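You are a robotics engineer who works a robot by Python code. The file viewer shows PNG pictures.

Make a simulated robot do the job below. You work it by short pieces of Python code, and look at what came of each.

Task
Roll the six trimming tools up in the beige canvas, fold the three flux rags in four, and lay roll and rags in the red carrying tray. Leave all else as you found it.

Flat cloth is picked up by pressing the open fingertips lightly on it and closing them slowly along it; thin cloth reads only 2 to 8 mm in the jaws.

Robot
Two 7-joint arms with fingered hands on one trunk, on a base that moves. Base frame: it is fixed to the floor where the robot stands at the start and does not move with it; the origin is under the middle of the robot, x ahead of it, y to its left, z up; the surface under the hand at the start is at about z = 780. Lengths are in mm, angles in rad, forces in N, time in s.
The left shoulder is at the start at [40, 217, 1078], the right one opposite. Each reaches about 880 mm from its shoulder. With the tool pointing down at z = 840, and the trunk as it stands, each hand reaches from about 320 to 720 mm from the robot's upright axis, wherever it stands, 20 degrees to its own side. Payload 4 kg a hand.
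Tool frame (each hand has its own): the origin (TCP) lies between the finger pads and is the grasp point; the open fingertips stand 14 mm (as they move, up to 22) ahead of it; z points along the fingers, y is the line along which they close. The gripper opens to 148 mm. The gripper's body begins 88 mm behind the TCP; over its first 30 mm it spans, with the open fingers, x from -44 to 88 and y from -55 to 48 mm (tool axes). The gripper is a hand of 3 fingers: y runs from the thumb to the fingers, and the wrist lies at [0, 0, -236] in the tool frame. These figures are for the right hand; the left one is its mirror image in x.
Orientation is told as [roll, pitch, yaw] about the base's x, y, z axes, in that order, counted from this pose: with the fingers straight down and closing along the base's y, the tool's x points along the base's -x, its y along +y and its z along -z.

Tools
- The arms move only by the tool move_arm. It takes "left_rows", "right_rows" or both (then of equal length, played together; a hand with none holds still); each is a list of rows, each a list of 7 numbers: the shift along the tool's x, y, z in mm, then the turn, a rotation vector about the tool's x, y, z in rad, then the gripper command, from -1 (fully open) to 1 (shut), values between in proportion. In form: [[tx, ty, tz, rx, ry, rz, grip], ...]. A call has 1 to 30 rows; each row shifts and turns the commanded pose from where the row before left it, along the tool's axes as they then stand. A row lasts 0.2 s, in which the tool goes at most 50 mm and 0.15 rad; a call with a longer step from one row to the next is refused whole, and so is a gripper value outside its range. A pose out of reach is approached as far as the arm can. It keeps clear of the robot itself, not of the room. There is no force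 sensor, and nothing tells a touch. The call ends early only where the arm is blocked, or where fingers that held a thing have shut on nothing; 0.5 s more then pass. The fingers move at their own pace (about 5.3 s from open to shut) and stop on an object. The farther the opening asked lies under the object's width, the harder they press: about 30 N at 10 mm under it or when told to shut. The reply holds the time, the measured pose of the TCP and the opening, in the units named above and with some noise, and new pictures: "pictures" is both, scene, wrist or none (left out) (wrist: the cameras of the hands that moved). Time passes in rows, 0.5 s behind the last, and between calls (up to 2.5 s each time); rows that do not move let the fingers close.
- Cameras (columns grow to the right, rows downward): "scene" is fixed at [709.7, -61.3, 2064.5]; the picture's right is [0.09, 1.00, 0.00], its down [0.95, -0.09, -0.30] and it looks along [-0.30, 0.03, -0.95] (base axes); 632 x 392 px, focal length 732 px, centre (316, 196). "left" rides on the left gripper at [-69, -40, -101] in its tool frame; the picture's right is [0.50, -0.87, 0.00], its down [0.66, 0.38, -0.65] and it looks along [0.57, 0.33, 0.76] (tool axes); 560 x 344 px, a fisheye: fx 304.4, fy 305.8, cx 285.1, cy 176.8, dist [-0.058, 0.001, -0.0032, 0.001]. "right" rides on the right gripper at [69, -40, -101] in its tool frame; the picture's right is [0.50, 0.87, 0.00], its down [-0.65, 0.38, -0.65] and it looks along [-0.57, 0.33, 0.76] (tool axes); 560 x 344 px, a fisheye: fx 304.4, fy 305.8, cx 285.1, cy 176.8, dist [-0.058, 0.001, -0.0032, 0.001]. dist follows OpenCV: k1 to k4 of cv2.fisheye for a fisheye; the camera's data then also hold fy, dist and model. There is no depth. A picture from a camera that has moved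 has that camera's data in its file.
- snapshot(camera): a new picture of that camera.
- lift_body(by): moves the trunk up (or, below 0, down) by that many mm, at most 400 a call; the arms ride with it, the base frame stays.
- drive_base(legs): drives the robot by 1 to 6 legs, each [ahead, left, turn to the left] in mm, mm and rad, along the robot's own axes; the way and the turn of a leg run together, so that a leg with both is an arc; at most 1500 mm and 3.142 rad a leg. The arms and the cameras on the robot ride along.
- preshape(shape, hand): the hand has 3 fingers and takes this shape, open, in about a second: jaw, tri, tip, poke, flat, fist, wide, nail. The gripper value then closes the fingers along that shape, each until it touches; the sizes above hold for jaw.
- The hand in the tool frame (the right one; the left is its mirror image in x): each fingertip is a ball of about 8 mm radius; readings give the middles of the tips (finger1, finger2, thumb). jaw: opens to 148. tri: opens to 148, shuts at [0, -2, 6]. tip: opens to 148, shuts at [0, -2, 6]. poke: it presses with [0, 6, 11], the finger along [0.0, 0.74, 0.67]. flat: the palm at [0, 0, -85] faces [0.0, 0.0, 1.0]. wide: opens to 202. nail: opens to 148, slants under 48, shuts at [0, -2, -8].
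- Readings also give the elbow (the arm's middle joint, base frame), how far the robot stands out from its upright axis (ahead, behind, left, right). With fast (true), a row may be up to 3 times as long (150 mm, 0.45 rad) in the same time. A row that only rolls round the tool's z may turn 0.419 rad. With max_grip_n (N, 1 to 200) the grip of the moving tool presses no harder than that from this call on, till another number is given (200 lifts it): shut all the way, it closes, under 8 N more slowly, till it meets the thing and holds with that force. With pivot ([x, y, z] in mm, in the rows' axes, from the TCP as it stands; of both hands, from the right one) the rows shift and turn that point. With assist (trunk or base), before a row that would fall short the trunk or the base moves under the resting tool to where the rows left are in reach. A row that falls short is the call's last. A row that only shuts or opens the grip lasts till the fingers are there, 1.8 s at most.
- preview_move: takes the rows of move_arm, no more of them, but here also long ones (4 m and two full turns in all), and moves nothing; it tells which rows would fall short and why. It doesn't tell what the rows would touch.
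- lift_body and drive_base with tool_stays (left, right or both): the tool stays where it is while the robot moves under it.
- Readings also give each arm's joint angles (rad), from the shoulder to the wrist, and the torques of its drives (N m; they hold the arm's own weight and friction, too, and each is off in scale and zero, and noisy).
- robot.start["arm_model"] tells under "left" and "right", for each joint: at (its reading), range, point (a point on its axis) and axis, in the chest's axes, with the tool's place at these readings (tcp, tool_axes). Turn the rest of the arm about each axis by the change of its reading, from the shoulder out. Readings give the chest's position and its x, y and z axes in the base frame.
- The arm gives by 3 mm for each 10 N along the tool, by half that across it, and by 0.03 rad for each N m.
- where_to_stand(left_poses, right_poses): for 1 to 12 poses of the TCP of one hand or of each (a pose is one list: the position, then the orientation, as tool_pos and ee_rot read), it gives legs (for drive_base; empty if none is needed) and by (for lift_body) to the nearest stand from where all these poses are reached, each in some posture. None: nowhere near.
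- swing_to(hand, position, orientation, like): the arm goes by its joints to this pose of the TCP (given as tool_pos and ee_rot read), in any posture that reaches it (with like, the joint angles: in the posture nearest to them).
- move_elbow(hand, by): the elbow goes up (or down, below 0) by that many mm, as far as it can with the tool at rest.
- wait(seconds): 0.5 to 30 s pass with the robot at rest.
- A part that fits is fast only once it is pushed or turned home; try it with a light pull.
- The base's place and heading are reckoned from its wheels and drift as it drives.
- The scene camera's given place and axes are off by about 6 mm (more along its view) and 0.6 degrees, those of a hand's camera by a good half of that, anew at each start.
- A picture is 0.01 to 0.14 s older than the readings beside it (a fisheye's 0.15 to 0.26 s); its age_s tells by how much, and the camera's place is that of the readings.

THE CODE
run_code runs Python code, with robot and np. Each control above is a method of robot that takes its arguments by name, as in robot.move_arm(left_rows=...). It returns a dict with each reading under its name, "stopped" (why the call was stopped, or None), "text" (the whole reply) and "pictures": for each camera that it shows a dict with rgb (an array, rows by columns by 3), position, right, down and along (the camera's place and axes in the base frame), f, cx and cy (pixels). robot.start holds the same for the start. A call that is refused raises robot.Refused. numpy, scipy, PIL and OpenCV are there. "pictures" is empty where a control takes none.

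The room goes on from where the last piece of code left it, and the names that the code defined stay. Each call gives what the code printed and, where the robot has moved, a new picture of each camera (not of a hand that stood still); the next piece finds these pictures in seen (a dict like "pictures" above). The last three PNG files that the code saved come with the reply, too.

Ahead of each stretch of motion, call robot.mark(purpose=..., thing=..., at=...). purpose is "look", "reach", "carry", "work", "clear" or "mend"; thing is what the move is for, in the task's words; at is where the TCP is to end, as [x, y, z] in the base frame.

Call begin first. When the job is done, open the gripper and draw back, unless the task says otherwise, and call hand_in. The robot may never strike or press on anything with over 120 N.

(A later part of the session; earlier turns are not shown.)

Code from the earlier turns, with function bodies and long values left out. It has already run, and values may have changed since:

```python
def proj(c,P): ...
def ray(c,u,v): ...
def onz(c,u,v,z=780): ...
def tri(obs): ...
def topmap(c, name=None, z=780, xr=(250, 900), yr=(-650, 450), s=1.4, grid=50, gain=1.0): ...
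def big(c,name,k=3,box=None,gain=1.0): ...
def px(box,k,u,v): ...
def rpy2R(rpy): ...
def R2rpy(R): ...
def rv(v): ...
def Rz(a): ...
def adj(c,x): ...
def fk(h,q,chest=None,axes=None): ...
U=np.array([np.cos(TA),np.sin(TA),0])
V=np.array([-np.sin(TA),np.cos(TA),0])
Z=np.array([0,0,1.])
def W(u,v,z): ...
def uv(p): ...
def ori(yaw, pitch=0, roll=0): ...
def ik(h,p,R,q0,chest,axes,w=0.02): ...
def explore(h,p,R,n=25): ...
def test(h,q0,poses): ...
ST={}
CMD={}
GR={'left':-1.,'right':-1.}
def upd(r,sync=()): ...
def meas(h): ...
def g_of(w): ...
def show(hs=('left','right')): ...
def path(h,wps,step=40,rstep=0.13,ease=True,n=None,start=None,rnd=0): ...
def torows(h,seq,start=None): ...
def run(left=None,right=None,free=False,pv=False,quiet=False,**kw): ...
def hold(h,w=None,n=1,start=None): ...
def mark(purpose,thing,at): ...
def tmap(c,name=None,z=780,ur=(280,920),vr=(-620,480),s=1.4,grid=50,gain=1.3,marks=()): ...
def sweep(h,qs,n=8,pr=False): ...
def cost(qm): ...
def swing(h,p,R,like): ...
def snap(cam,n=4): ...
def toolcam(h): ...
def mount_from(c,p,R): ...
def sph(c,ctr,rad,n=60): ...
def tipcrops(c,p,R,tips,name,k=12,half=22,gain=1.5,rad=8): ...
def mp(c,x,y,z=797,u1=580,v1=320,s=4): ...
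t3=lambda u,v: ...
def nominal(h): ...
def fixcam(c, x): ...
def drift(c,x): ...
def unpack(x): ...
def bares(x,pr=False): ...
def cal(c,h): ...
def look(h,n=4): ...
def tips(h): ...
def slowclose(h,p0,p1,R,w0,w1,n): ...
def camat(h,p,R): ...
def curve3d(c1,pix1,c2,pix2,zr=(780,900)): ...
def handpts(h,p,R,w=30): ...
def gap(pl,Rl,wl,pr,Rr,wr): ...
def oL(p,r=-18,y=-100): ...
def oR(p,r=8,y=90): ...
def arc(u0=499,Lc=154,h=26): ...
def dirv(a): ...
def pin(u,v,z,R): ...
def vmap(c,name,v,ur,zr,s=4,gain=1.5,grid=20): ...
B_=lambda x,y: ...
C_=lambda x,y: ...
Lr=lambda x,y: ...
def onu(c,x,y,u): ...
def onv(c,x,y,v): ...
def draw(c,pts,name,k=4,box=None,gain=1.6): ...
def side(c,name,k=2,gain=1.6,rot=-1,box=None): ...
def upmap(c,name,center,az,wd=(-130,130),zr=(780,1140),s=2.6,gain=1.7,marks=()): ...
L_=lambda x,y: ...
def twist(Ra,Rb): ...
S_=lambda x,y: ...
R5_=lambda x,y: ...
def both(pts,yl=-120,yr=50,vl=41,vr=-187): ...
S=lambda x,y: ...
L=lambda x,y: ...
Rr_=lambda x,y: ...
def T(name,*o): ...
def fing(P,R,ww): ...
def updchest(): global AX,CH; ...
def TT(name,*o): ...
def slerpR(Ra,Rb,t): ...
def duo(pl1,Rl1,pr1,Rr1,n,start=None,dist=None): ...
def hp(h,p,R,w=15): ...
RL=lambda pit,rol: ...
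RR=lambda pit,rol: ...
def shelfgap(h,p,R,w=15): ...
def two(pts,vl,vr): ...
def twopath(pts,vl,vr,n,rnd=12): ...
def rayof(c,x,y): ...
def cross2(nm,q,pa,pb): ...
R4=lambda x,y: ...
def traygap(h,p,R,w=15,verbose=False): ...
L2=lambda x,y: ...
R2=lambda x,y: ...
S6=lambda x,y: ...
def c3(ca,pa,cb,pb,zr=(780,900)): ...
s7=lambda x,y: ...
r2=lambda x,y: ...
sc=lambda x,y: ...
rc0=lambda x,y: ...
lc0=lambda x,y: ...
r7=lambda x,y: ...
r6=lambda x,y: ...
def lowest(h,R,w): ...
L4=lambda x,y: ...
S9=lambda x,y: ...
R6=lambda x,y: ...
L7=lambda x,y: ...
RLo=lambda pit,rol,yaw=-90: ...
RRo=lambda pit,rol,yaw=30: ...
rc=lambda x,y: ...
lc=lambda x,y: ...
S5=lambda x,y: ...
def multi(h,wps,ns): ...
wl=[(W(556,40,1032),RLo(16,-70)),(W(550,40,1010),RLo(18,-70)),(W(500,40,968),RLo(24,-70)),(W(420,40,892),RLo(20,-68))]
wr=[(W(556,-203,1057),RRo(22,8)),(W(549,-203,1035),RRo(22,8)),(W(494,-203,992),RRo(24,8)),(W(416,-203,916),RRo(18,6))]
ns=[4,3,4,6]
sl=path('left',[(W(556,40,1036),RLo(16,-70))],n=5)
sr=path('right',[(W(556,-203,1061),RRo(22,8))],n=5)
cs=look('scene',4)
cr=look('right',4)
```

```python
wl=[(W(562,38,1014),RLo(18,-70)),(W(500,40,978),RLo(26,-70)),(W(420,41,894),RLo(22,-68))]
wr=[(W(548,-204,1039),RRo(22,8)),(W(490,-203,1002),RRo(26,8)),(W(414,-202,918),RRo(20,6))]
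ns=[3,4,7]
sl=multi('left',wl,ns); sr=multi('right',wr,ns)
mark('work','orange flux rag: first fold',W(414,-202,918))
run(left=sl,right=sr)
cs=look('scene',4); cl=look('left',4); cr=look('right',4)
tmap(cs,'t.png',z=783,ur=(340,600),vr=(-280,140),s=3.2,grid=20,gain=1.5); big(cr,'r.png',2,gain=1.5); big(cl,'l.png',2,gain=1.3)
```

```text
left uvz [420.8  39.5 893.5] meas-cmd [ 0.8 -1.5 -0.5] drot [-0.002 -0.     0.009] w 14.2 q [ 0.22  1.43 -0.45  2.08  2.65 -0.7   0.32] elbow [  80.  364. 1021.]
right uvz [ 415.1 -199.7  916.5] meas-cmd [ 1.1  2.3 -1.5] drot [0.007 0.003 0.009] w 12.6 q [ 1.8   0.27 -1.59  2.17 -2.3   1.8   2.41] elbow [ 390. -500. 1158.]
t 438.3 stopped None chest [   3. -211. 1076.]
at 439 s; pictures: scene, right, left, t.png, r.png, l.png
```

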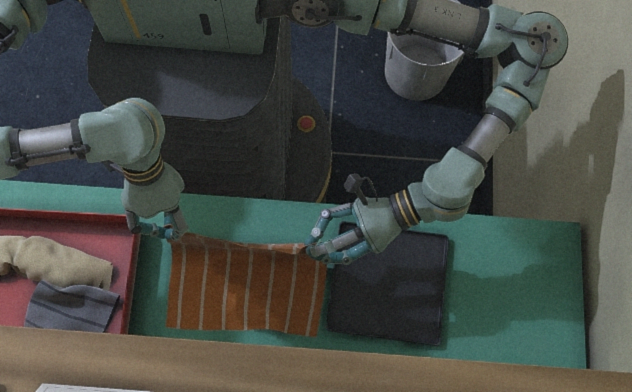

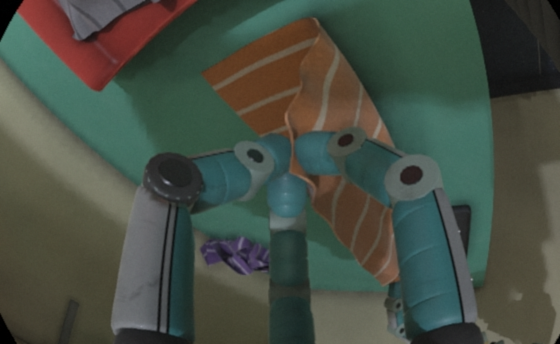

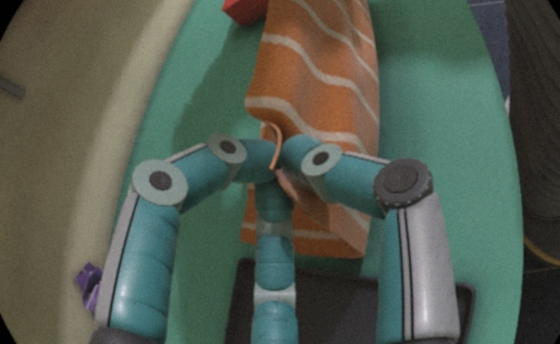

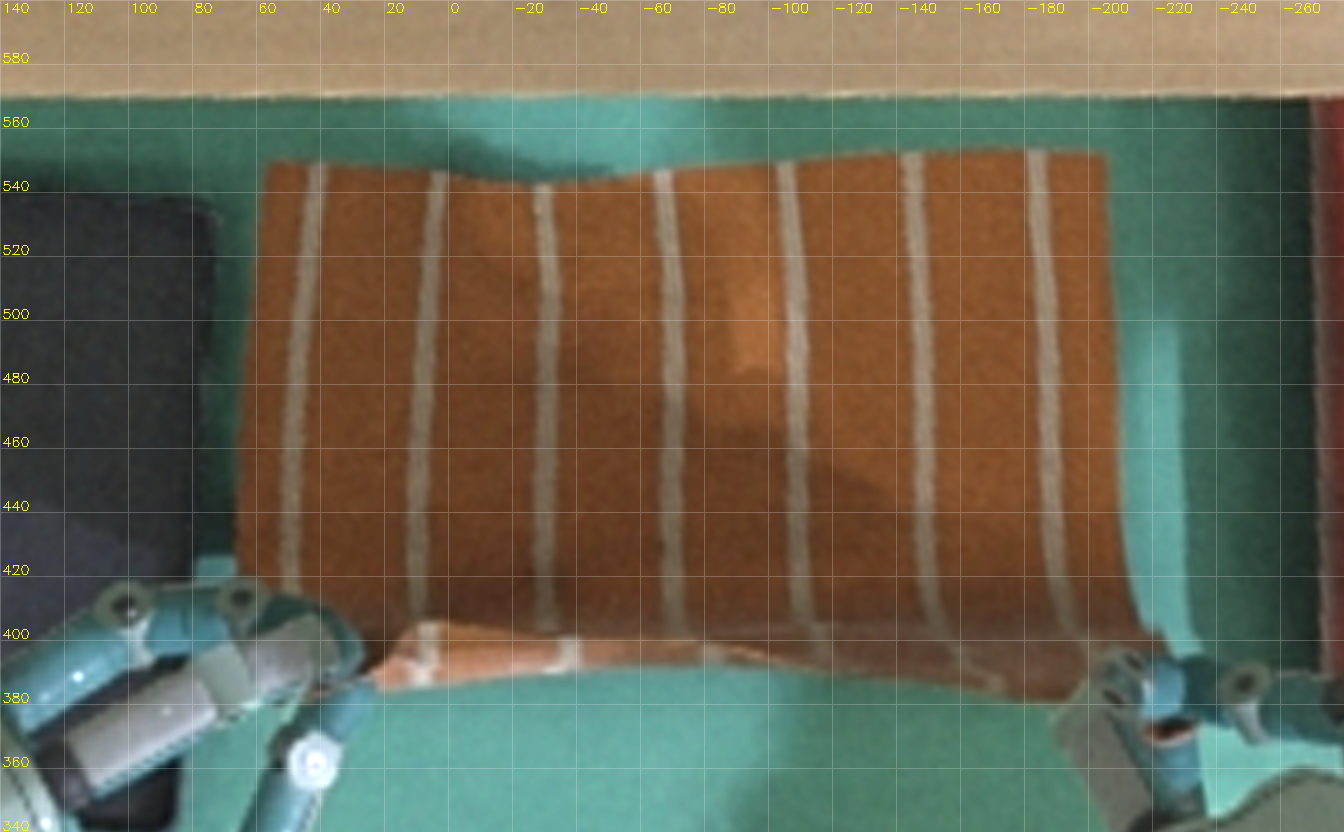

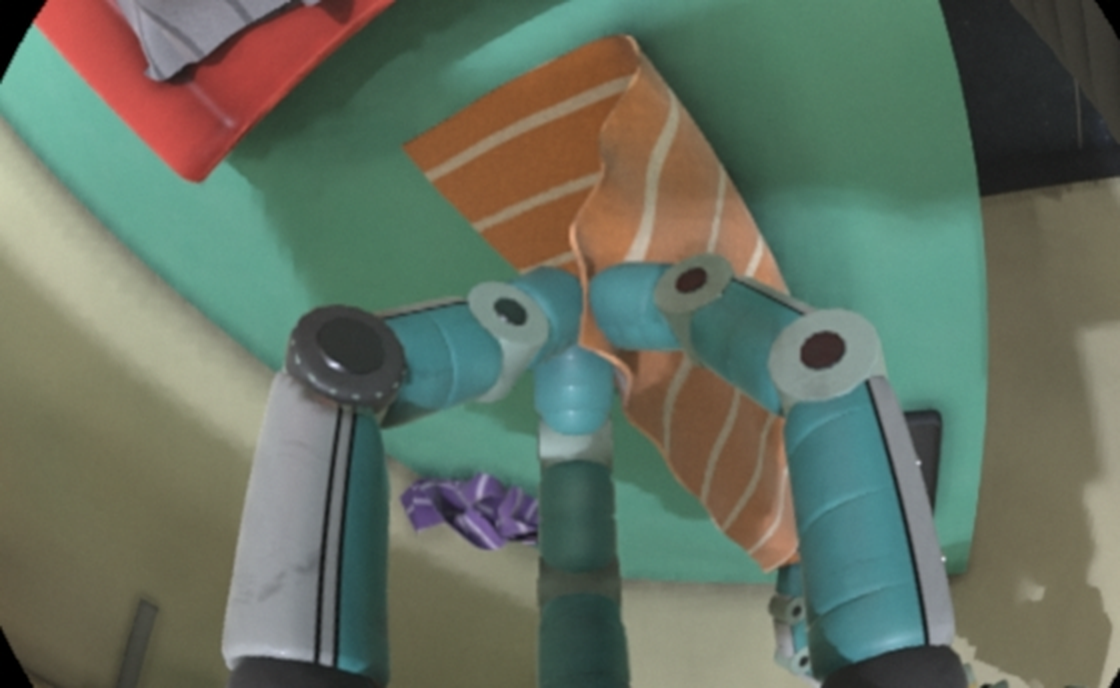

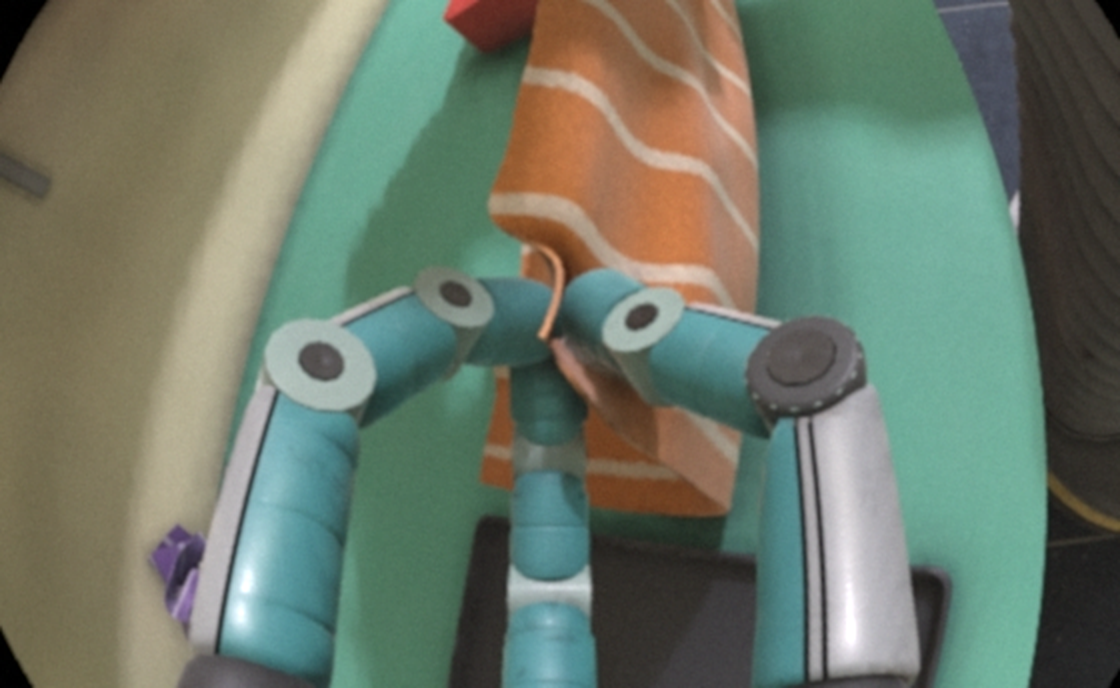

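```python
print([round(lowest('left',RLo(-28,-60),w_)) for w_ in (14,34)],[traygap('right',W(536,-201,813),RRo(-14,-4),w_) for w_ in (12,34)])
wl=[(W(452,40,886),RLo(5,-68)),(W(492,40,858),RLo(-15,-64)),(W(512,39,836),RLo(-28,-60))]
wr=[(W(455,-202,906),RRo(8,4)),(W(510,-202,866),RRo(-5,0)),(W(535,-201,814),RRo(-14,-4))]
ns=[3,4,4]
sl=multi('left',wl,ns); sr=multi('right',wr,ns)
print(min(shelfgap('right',*x[:2]) for x in sr), min(traygap('right',*x[:2])[0] for x in sr))
run(left=sl,right=sr)
cs=look('scene',4); cl=look('left',4); cr=look('right',4)
tmap(cs,'t.png',z=790,ur=(340,600),vr=(-280,140),s=3.2,grid=20,gain=1.5); big(cr,'r.png',2,gain=1.5); big(cl,'l.png',2,gain=1.3)
```

```text
[-34, -38] [(21, 796), (18, 794)]
47 22
left uvz [484.9  39.9 861. ] meas-cmd [-27.1   0.9  25. ] drot [-0.097 -0.118  0.273] w 14.2 q [ 0.77  0.74 -0.36  1.28  2.86 -2.3   1.16] elbow [252. 243. 899.]
right uvz [ 509.1 -198.9  863.7] meas-cmd [-25.9   2.1  49.7] drot [ 0.047 -0.16   0.008] w 12.4 q [ 1.7   0.14 -1.7   1.37 -1.92  1.83  1.68] elbow [ 402. -451. 1120.]
t 440.7 stopped None chest [   5. -211. 1078.]
at 441 s; pictures: scene, right, left, t.png, r.png, l.png
```

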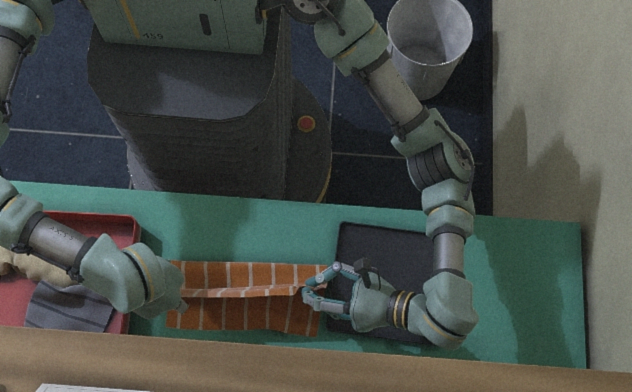

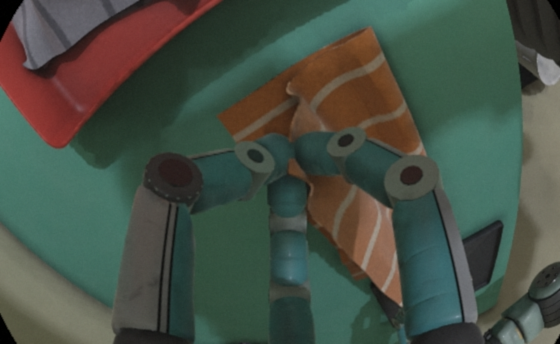

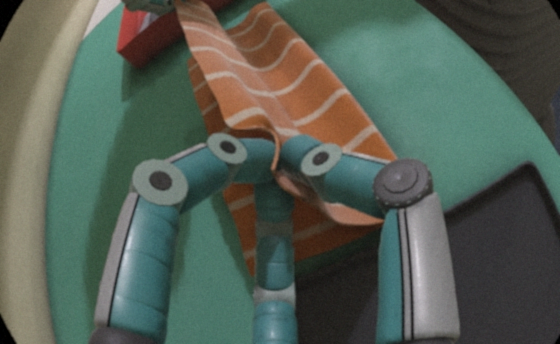

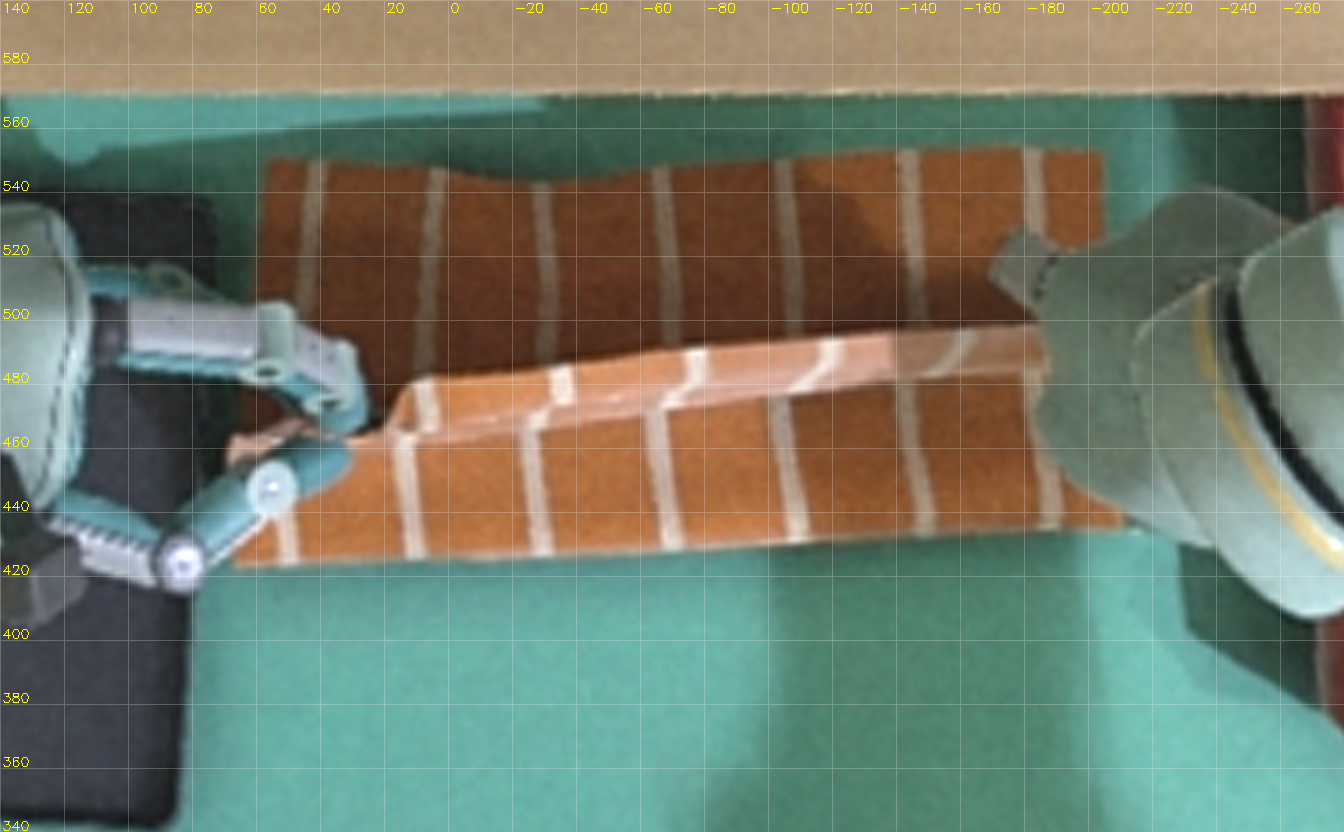

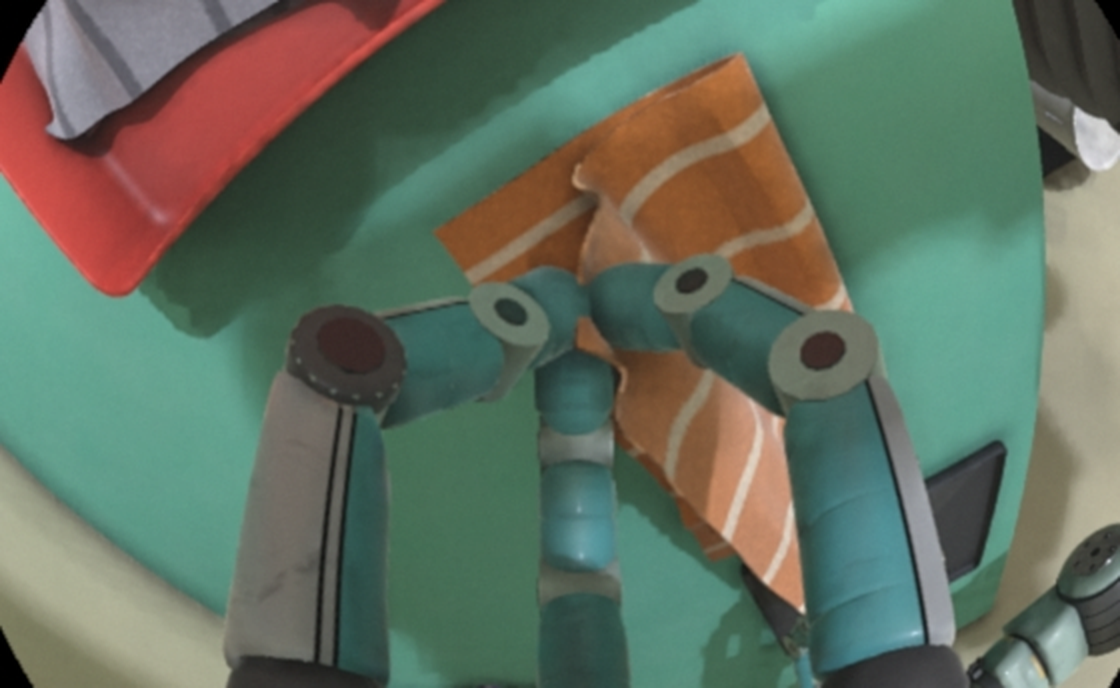

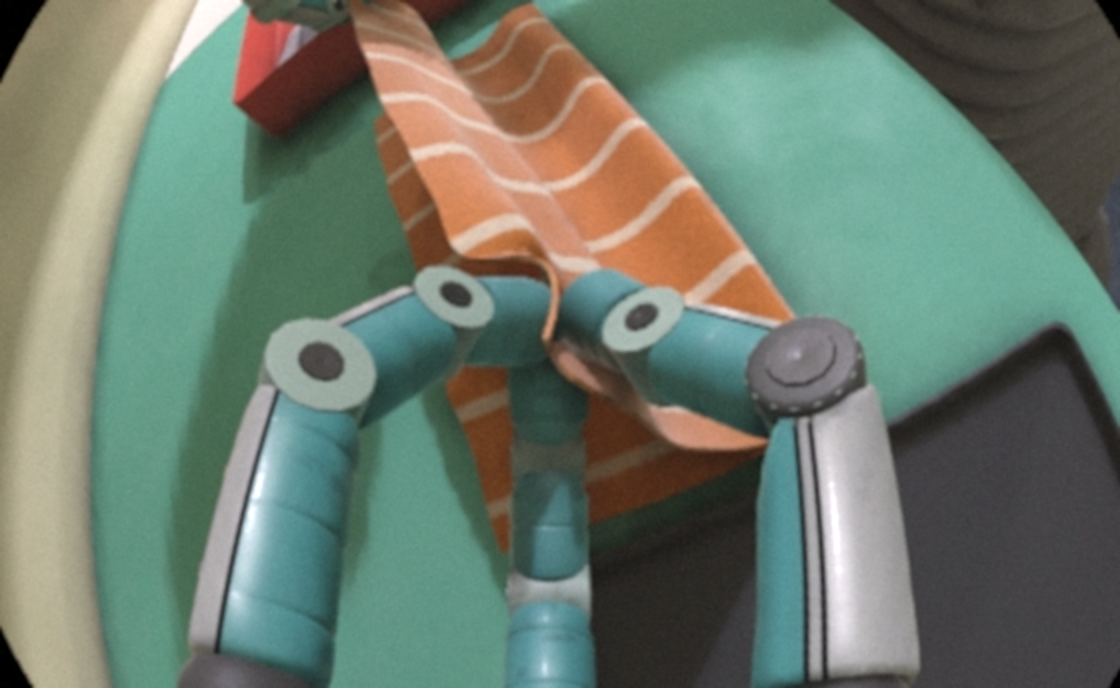

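```python
print([k for k in ST.keys()][-6:])
def resync(h,offs=(1.3,1.0,-1.0)):
    p,R=meas(h)[:2]; CMD[h]=(np.array(p)-(offs[0]*U+offs[1]*V+offs[2]*Z),R)
resync('left',(1.3,0.5,-0.6)); resync('right',(1.3,2.3,-1.6)); show()
for r_,p_,y_ in [(-64,-12,-90),(-55,-15,-90),(-50,-22,-90),(-55,0,-115),(-55,-5,-125)]:
    print(r_,p_,y_,round(lowest('left',RLo(p_,r_,y_),34)),end=' '); test('left',ST['left_joint angles'],[('',W(512,39,834),RLo(p_,r_,y_))])
r=robot.preview_move(left_rows=[[0,0,0,0,0,0,1]],right_rows=[[0,0,0,0,0,0,1]]); print(r['text'])
print(tips('left'),tips('right'))
```

```text
['stopped in row 2 (left hand)', 'stopped in row 12 (right hand)', 'stopped in row 10 (right hand)', 'stopped in row 8 (right hand)', 'right hand out of reach, approached as far as the arm can', 'left hand out of reach, approached as far as the arm can']
left uvz [484.9  39.9 861. ] meas-cmd [ 1.3  0.5 -0.6] drot [0. 0. 0.] w 14.2 q [ 0.77  0.74 -0.36  1.28  2.86 -2.3   1.16] elbow [252. 243. 899.]
right uvz [ 509.1 -198.9  863.7] meas-cmd [ 1.3  2.3 -1.6] drot [0. 0. 0.] w 12.4 q [ 1.7   0.14 -1.7   1.37 -1.92  1.83  1.68] elbow [ 402. -451. 1120.]
t 440.7 stopped None chest [   5. -211. 1078.]
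-64 -12 -90 -37                        [ 0.87  0.65 -0.43  1.02  2.84 -2.42  1.09] err 0.0 0.0 elbow [285. 217. 905.] wrist [561. 246. 935.]
-55 -15 -90 -32                        [ 0.95  0.66 -0.54  1.05  2.81 -2.47  1.18] err 0.0 0.0 elbow [297. 217. 924.] wrist [573. 226. 965.]
-50 -22 -90 -32                        [ 1.07  0.66 -0.76  1.    2.85 -2.47  1.17] err 3.4 0.045 elbow [313. 214. 951.] wrist [591. 204. 977.]
-55 0 -115 -24                        [ 0.69  0.6  -0.11  1.39  2.5  -2.35  0.84] err 0.0 0.0 elbow [255. 210. 862.] wrist [512. 232. 969.]
-55 -5 -125 -23                        [ 0.75  0.58 -0.15  1.29  2.62 -2.51  0.73] err 0.0 0.0 elbow [271. 204. 874.] wrist [533. 231. 969.]
every row is in reach
left fingertips at the last pose, as now bent (base frame): [[488.0, -44.0, 866.0], [490.0, -39.0, 856.0], [475.0, -38.0, 861.0]]
right fingertips at the last pose, as now bent (base frame): [[462.0, -278.0, 861.0], [477.0, -275.0, 861.0], [473.0, -286.0, 861.0]]
[[488.94595281  34.53526666 864.91904698]
 [488.81865087  39.22126295 854.85697797]
 [474.87391664  39.24027826 860.44571894]] [[ 500.85446669 -198.80414721  861.26565181]
 [ 514.84029482 -194.20700382  861.86805051]
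 [ 512.54681966 -204.74081596  860.95768057]]
at 441 s; pictures: scene
```

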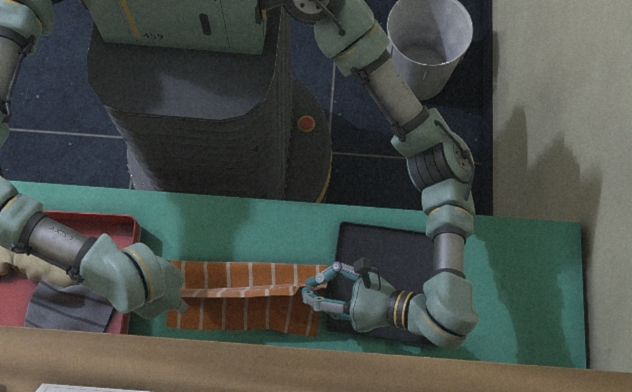

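```python
Rl=RLo(-3,-58,-62)
print([round(lowest('left',Rl,w_)) for w_ in (14,34)])
test('left',ST['left_joint angles'],[('',W(514,39,836),Rl)])
sl=path('left',[(W(506,39,848),slerpR(CMD['left'][1],Rl,0.6)),(W(514,39,836),Rl)],n=6,rnd=8)
sr=path('right',[(W(534,-201,840),RRo(-10,-2)),(W(543,-201,814),RRo(-14,-4))],n=6,rnd=8)
r=robot.preview_move(left_rows=torows('left',sl),right_rows=torows('right',sr)); print(r['text'][:60])
if 'every row' in r['text'] and lowest('left',Rl,34)>-41:
    run(left=sl,right=sr)
    cs=look('scene',4); cl=look('left',4); cr=look('right',4)
    tmap(cs,'t.png',z=790,ur=(340,600),vr=(-280,140),s=3.2,grid=20,gain=1.5); big(cr,'r.png',2,gain=1.5); big(cl,'l.png',2,gain=1.3)
```

```text
[-30, -34]
                       [ 0.78  0.75 -0.43  1.29  2.59 -2.07  1.49] err 0.0 0.0 elbow [253. 246. 901.] wrist [526. 239. 961.]
every row is in reach
left fingertips at the last pose, as n
left uvz [516.   39.1 835.5] meas-cmd [ 2.   0.1 -0.5] drot [-0.001  0.002 -0.001] w 14.2 q [ 0.78  0.77 -0.45  1.31  2.6  -2.04  1.48] elbow [251. 249. 905.]
right uvz [ 545.1 -198.7  811.9] meas-cmd [ 2.1  2.3 -2.1] drot [ 0.004 -0.002 -0.   ] w 12.4 q [ 1.61 -0.05 -1.83  0.87 -1.85  1.95  1.31] elbow [ 402. -382. 1086.]
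t 443.2 stopped None chest [   5. -211. 1078.]
at 443 s; pictures: scene, right, left, t.png, r.png, l.png
```

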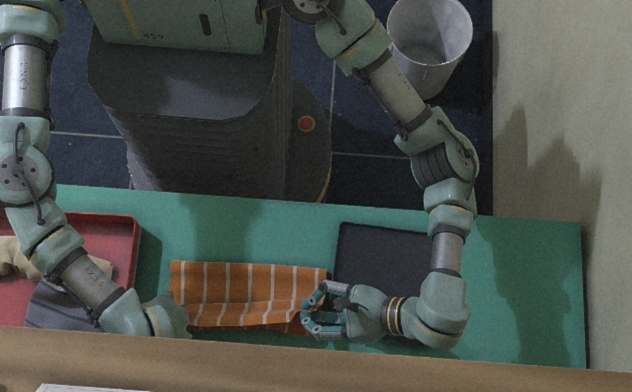

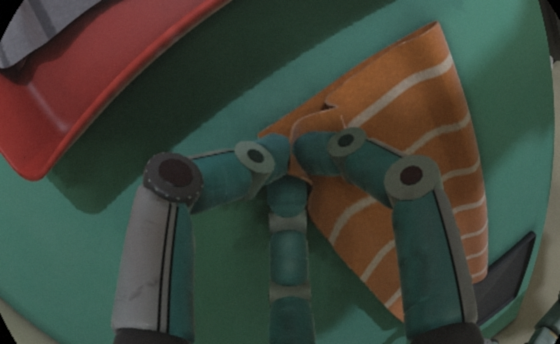

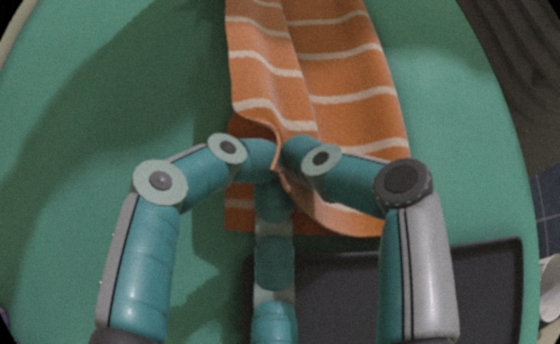

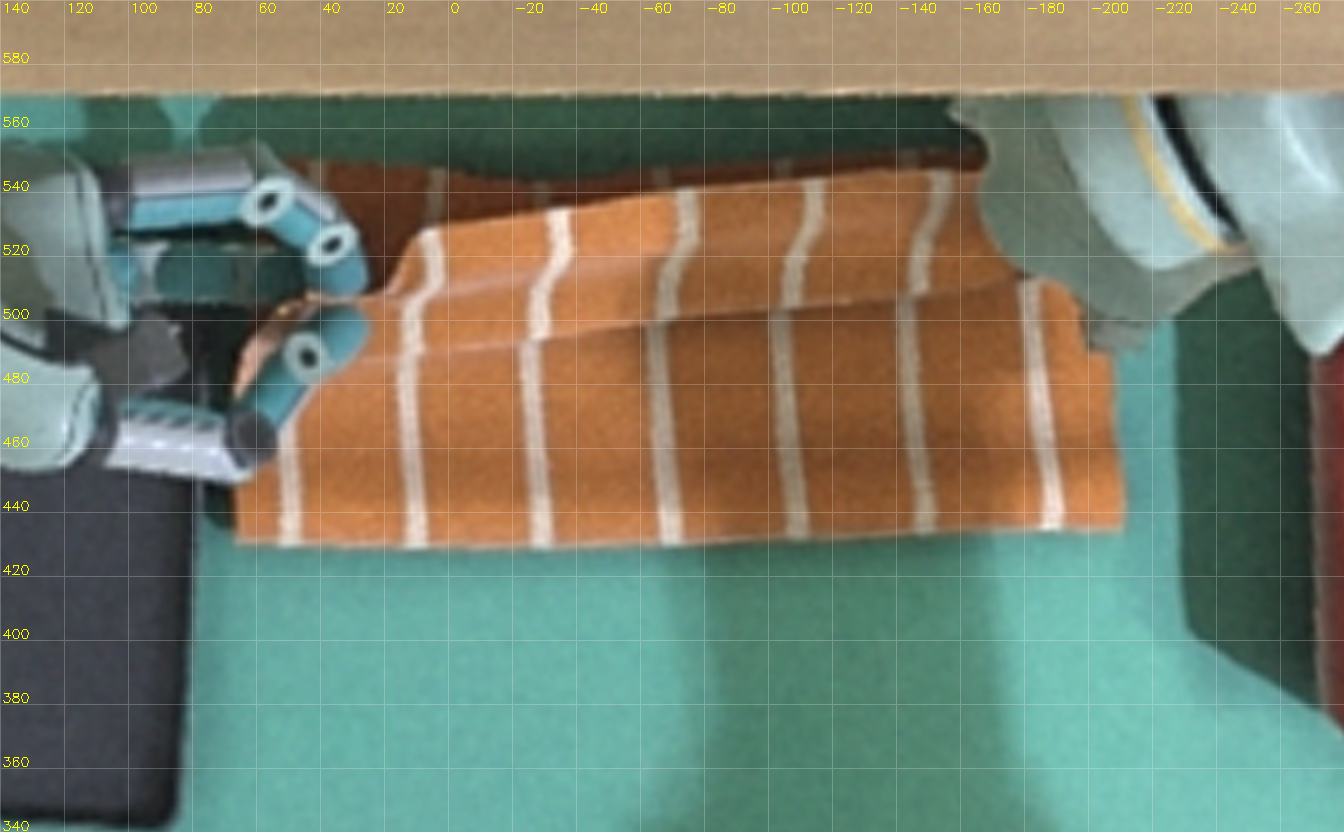

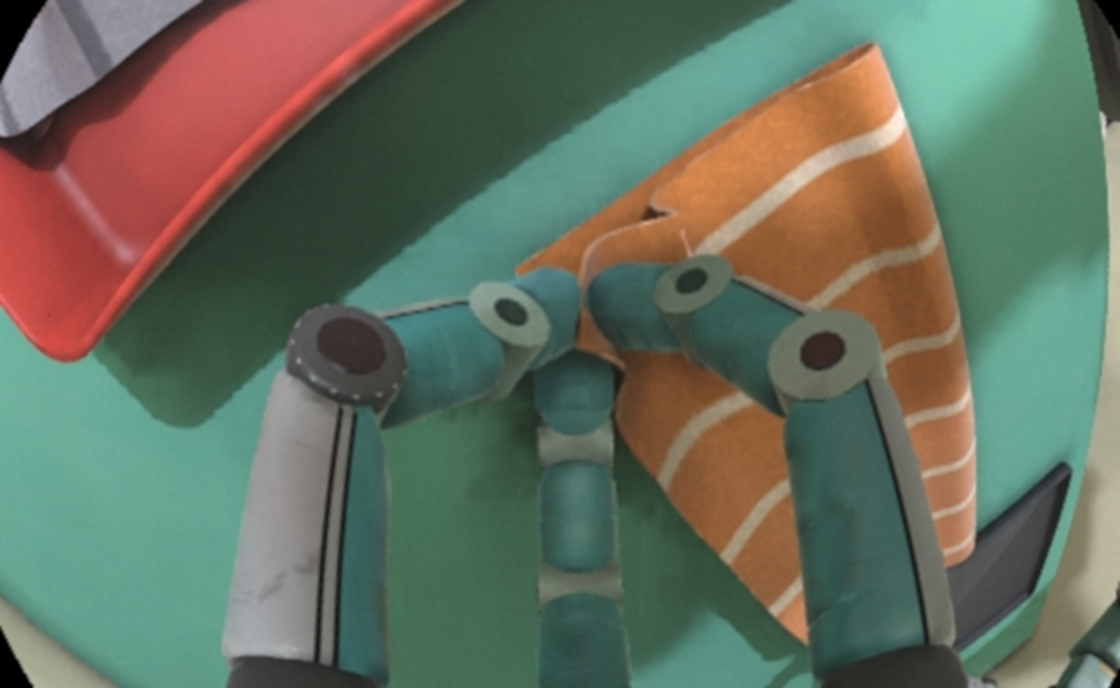

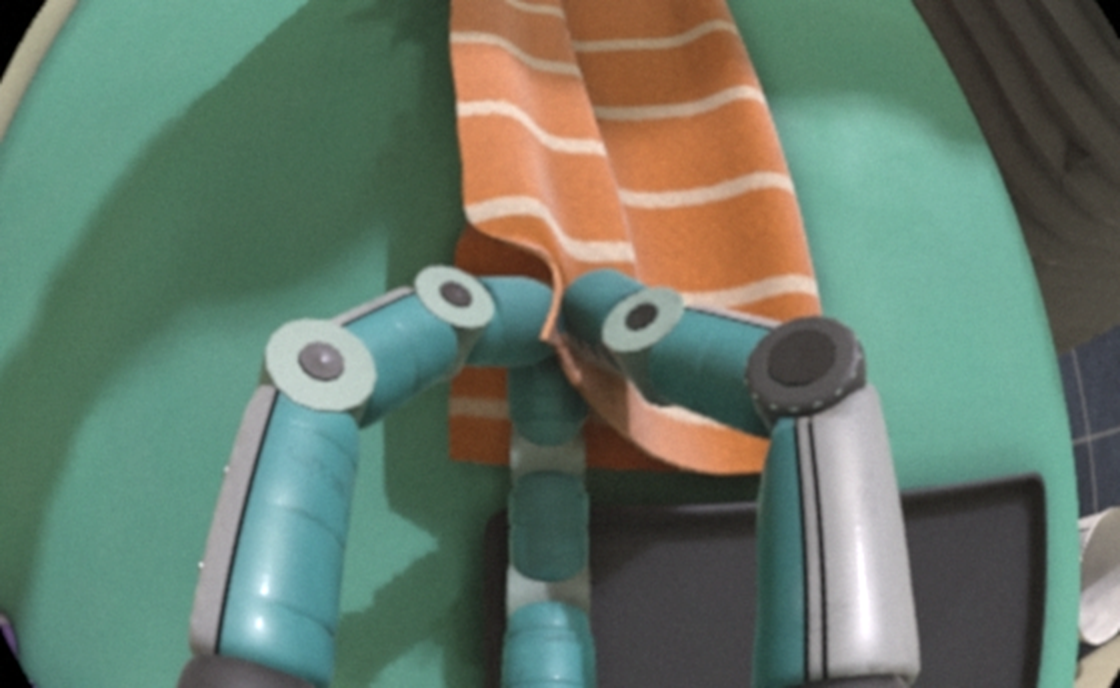

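```python
wl=[(W(488,40,874),RLo(2,-62,-70)),(W(448,40,898),RLo(10,-66,-80)),(W(408,41,890),RLo(14,-67,-85)),(W(404,41,876),RLo(14,-67,-85)),(W(450,40,868),RLo(6,-65,-72)),(W(492,40,850),RLo(0,-61,-62)),(W(514,39,836),RLo(-3,-58,-55))]
wr=[(W(508,-201,884),RRo(-2,0)),(W(456,-202,924),RRo(10,4)),(W(406,-202,914),RRo(16,6)),(W(400,-202,898),RRo(16,6)),(W(450,-202,888),RRo(6,3)),(W(508,-201,853),RRo(-6,0)),(W(541,-201,814),RRo(-14,-4))]
ns=[3,3,3,2,3,3,4]
sl=multi('left',wl,ns); sr=multi('right',wr,ns)
r=robot.preview_move(left_rows=torows('left',sl),right_rows=torows('right',sr)); print(r['text'][:300])
print(min(traygap('right',*x[:2])[0] for x in sr))
if 'every row' in r['text']:
    mark('mend','orange flux rag: re-lay the first fold',W(541,-201,814))
    run(left=sl,right=sr)
    cs=look('scene',4); cl=look('left',4); cr=look('right',4)
    tmap(cs,'t.png',z=790,ur=(340,600),vr=(-280,140),s=3.2,grid=20,gain=1.5); big(cr,'r.png',2,gain=1.5); big(cl,'l.png',2,gain=1.3)
```

```text
every row is in reach
left fingertips at the last pose, as now bent (base frame): [[522.0, -48.0, 837.0], [517.0, -42.0, 829.0], [506.0, -47.0, 839.0]]
right fingertips at the last pose, as now bent (base frame): [[495.0, -282.0, 811.0], [509.0, -280.0, 809.0], [506.0, -290.0, 810.0]]
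21
left uvz [515.7  39.3 835.5] meas-cmd [ 1.7  0.3 -0.5] drot [-0.003 -0.004 -0.   ] w 14.2 q [ 0.79  0.79 -0.48  1.31  2.6  -2.01  1.57] elbow [250. 252. 908.]
right uvz [ 542.7 -198.8  812.1] meas-cmd [ 1.7  2.2 -1.9] drot [ 0.001 -0.005  0.007] w 12.4 q [ 1.62 -0.05 -1.85  0.9  -1.83  1.93  1.33] elbow [ 402. -384. 1088.]
t 448.1 stopped None chest [   5. -211. 1077.]
at 448 s; pictures: scene, left, t.png, r.png, l.png
```

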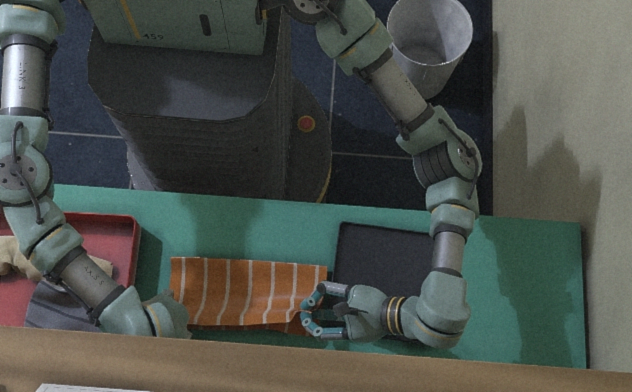

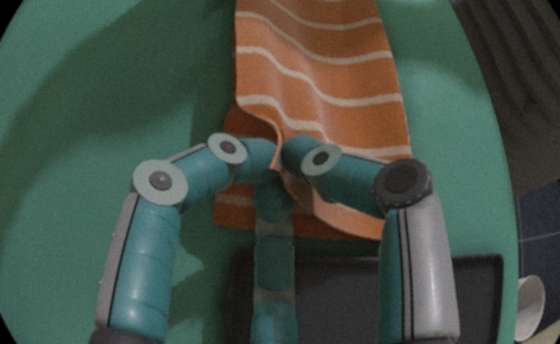

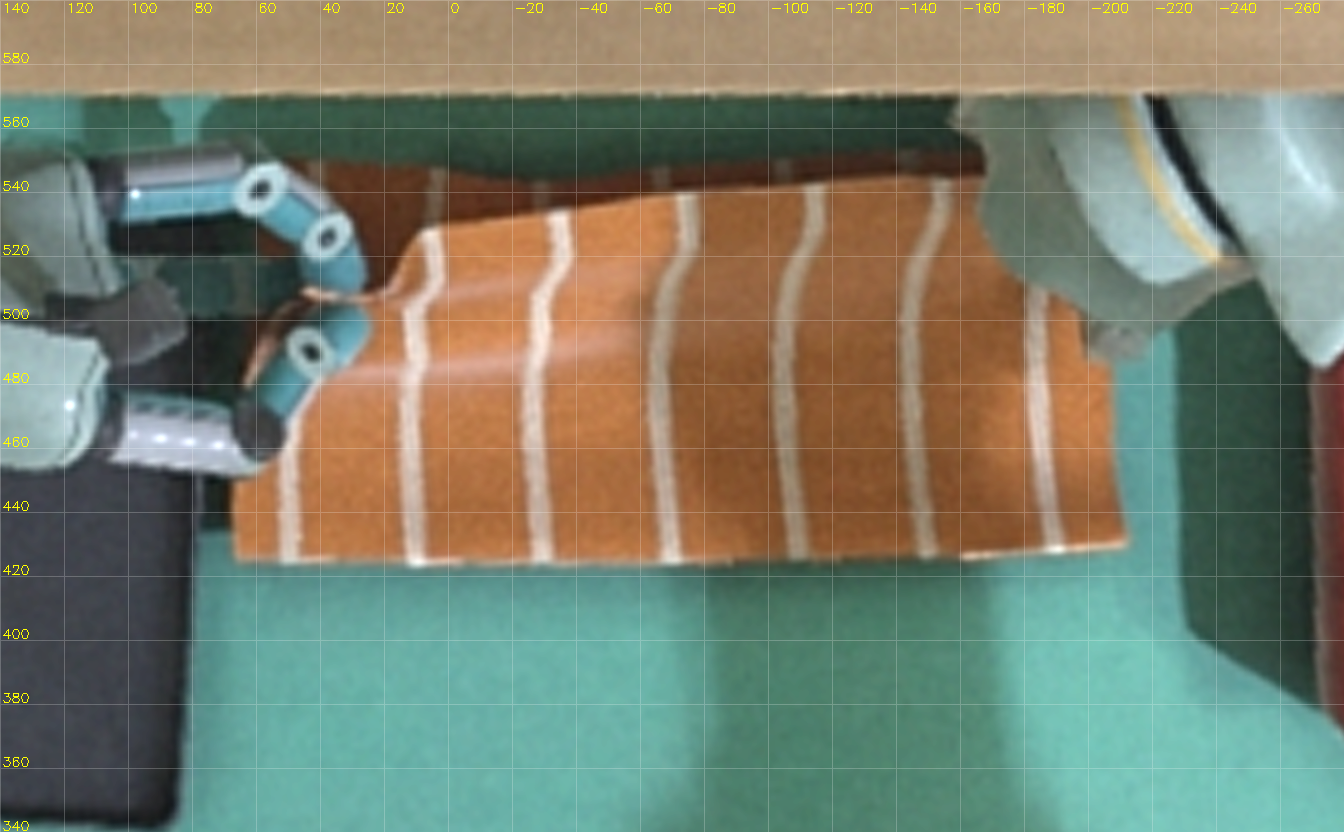

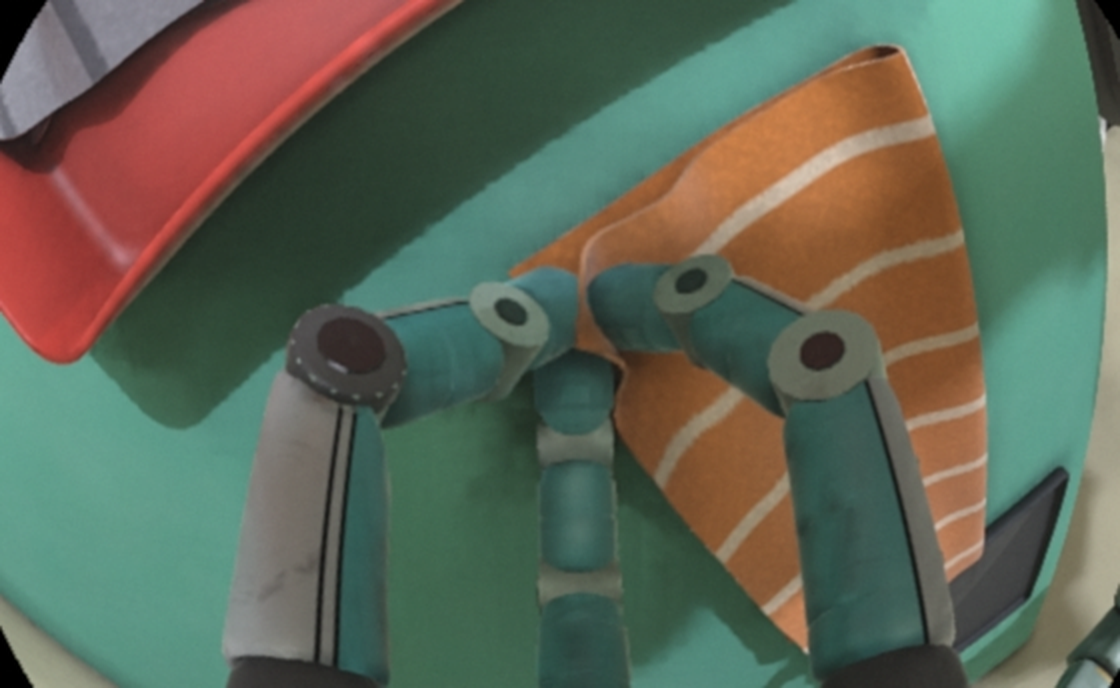

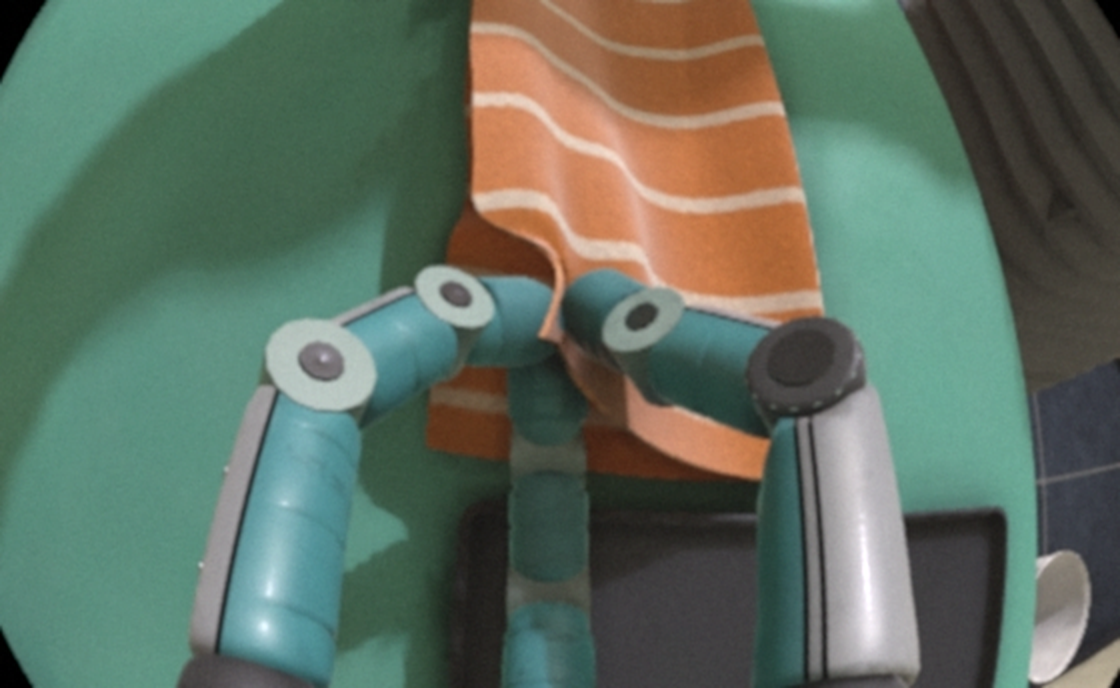

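```python
pl,Rl=CMD['left']; pr,Rr=CMD['right']
mark('clear','orange flux rag',W(500,-330,930))
sl=slowclose('left',pl,pl+3*V+2*Z,Rl,14,36,4); sr=slowclose('right',pr,pr+2*U+2*Z,Rr,12,32,4)
sl+=[sl[-1]]; sr+=[sr[-1]]
sl+=path('left',[(pl+42*V+16*Z+6*U,Rl,36),(W(490,70,900),RLo(2,-40,-95),40)],n=8,start=sl[-1],rnd=12)
sr+=path('right',[(pr+50*Z+6*U,Rr,32),(W(520,-290,935),RRo(12,30),40)],n=8,start=sr[-1],rnd=15)
print([traygap('right',*x[:2],34)[0] for x in sr],min(shelfgap('right',*x[:2]) for x in sr))
r=robot.preview_move(left_rows=torows('left',sl),right_rows=torows('right',sr)); print(r['text'][:30])
if 'every row' in r['text'] and min(shelfgap('right',*x[:2]) for x in sr)>15:
    run(left=sl,right=sr)
    cs=look('scene',6); cl=look('left',4); cr=look('right',4)
    tmap(cs,'t.png',z=786,ur=(340,600),vr=(-280,140),s=3.2,grid=20,gain=1.5); big(cr,'r.png',2,gain=1.5); big(cl,'l.png',2,gain=1.3)
```

```text
[18, 18, 19, 19, 19, 28, 31, 32, 40, 55, 68, 82, 88] 15
every row is in reach
left fin
at 448 s; pictures: scene
```

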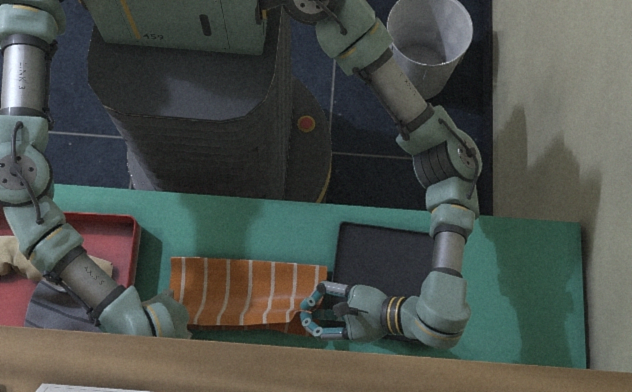

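```python
sr=slowclose('right',pr,pr+2*U+2*Z,Rr,12,32,4); sr+=[sr[-1]]
sr+=path('right',[(pr+42*Z+4*U,RRo(-6,-2),32),(W(510,-290,930),RRo(16,30),40)],n=8,start=sr[-1],rnd=15)
g=min(shelfgap('right',*x[:2]) for x in sr); print([traygap('right',*x[:2],34)[0] for x in sr],g)
assert g>25
run(left=sl,right=sr)
cs=look('scene',6); cl=look('left',4); cr=look('right',4)
tmap(cs,'t.png',z=786,ur=(340,600),vr=(-280,140),s=3.2,grid=20,gain=1.5); big(cr,'r.png',2,gain=1.5); big(cl,'l.png',2,gain=1.3)
```

```text
[18, 18, 19, 19, 19, 27, 29, 28, 36, 50, 63, 76, 81] 37
left uvz [491.4  70.6 899.1] meas-cmd [ 1.4  0.6 -0.9] drot [-0.005 -0.002 -0.001] w 39.1 q [ 0.86  0.87 -0.36  1.63  2.54 -2.24  1.32] elbow [244. 276. 941.]
right uvz [ 511.9 -287.9  927.7] meas-cmd [ 1.9  2.1 -2.3] drot [-0.    -0.001  0.001] w 39.2 q [ 1.57  0.74 -1.4   1.99 -2.02  1.35  2.02] elbow [ 329. -654. 1083.]
t 453.2 stopped None chest [   4. -212. 1078.]
at 453 s; pictures: scene, right, left, t.png, r.png, l.png
```

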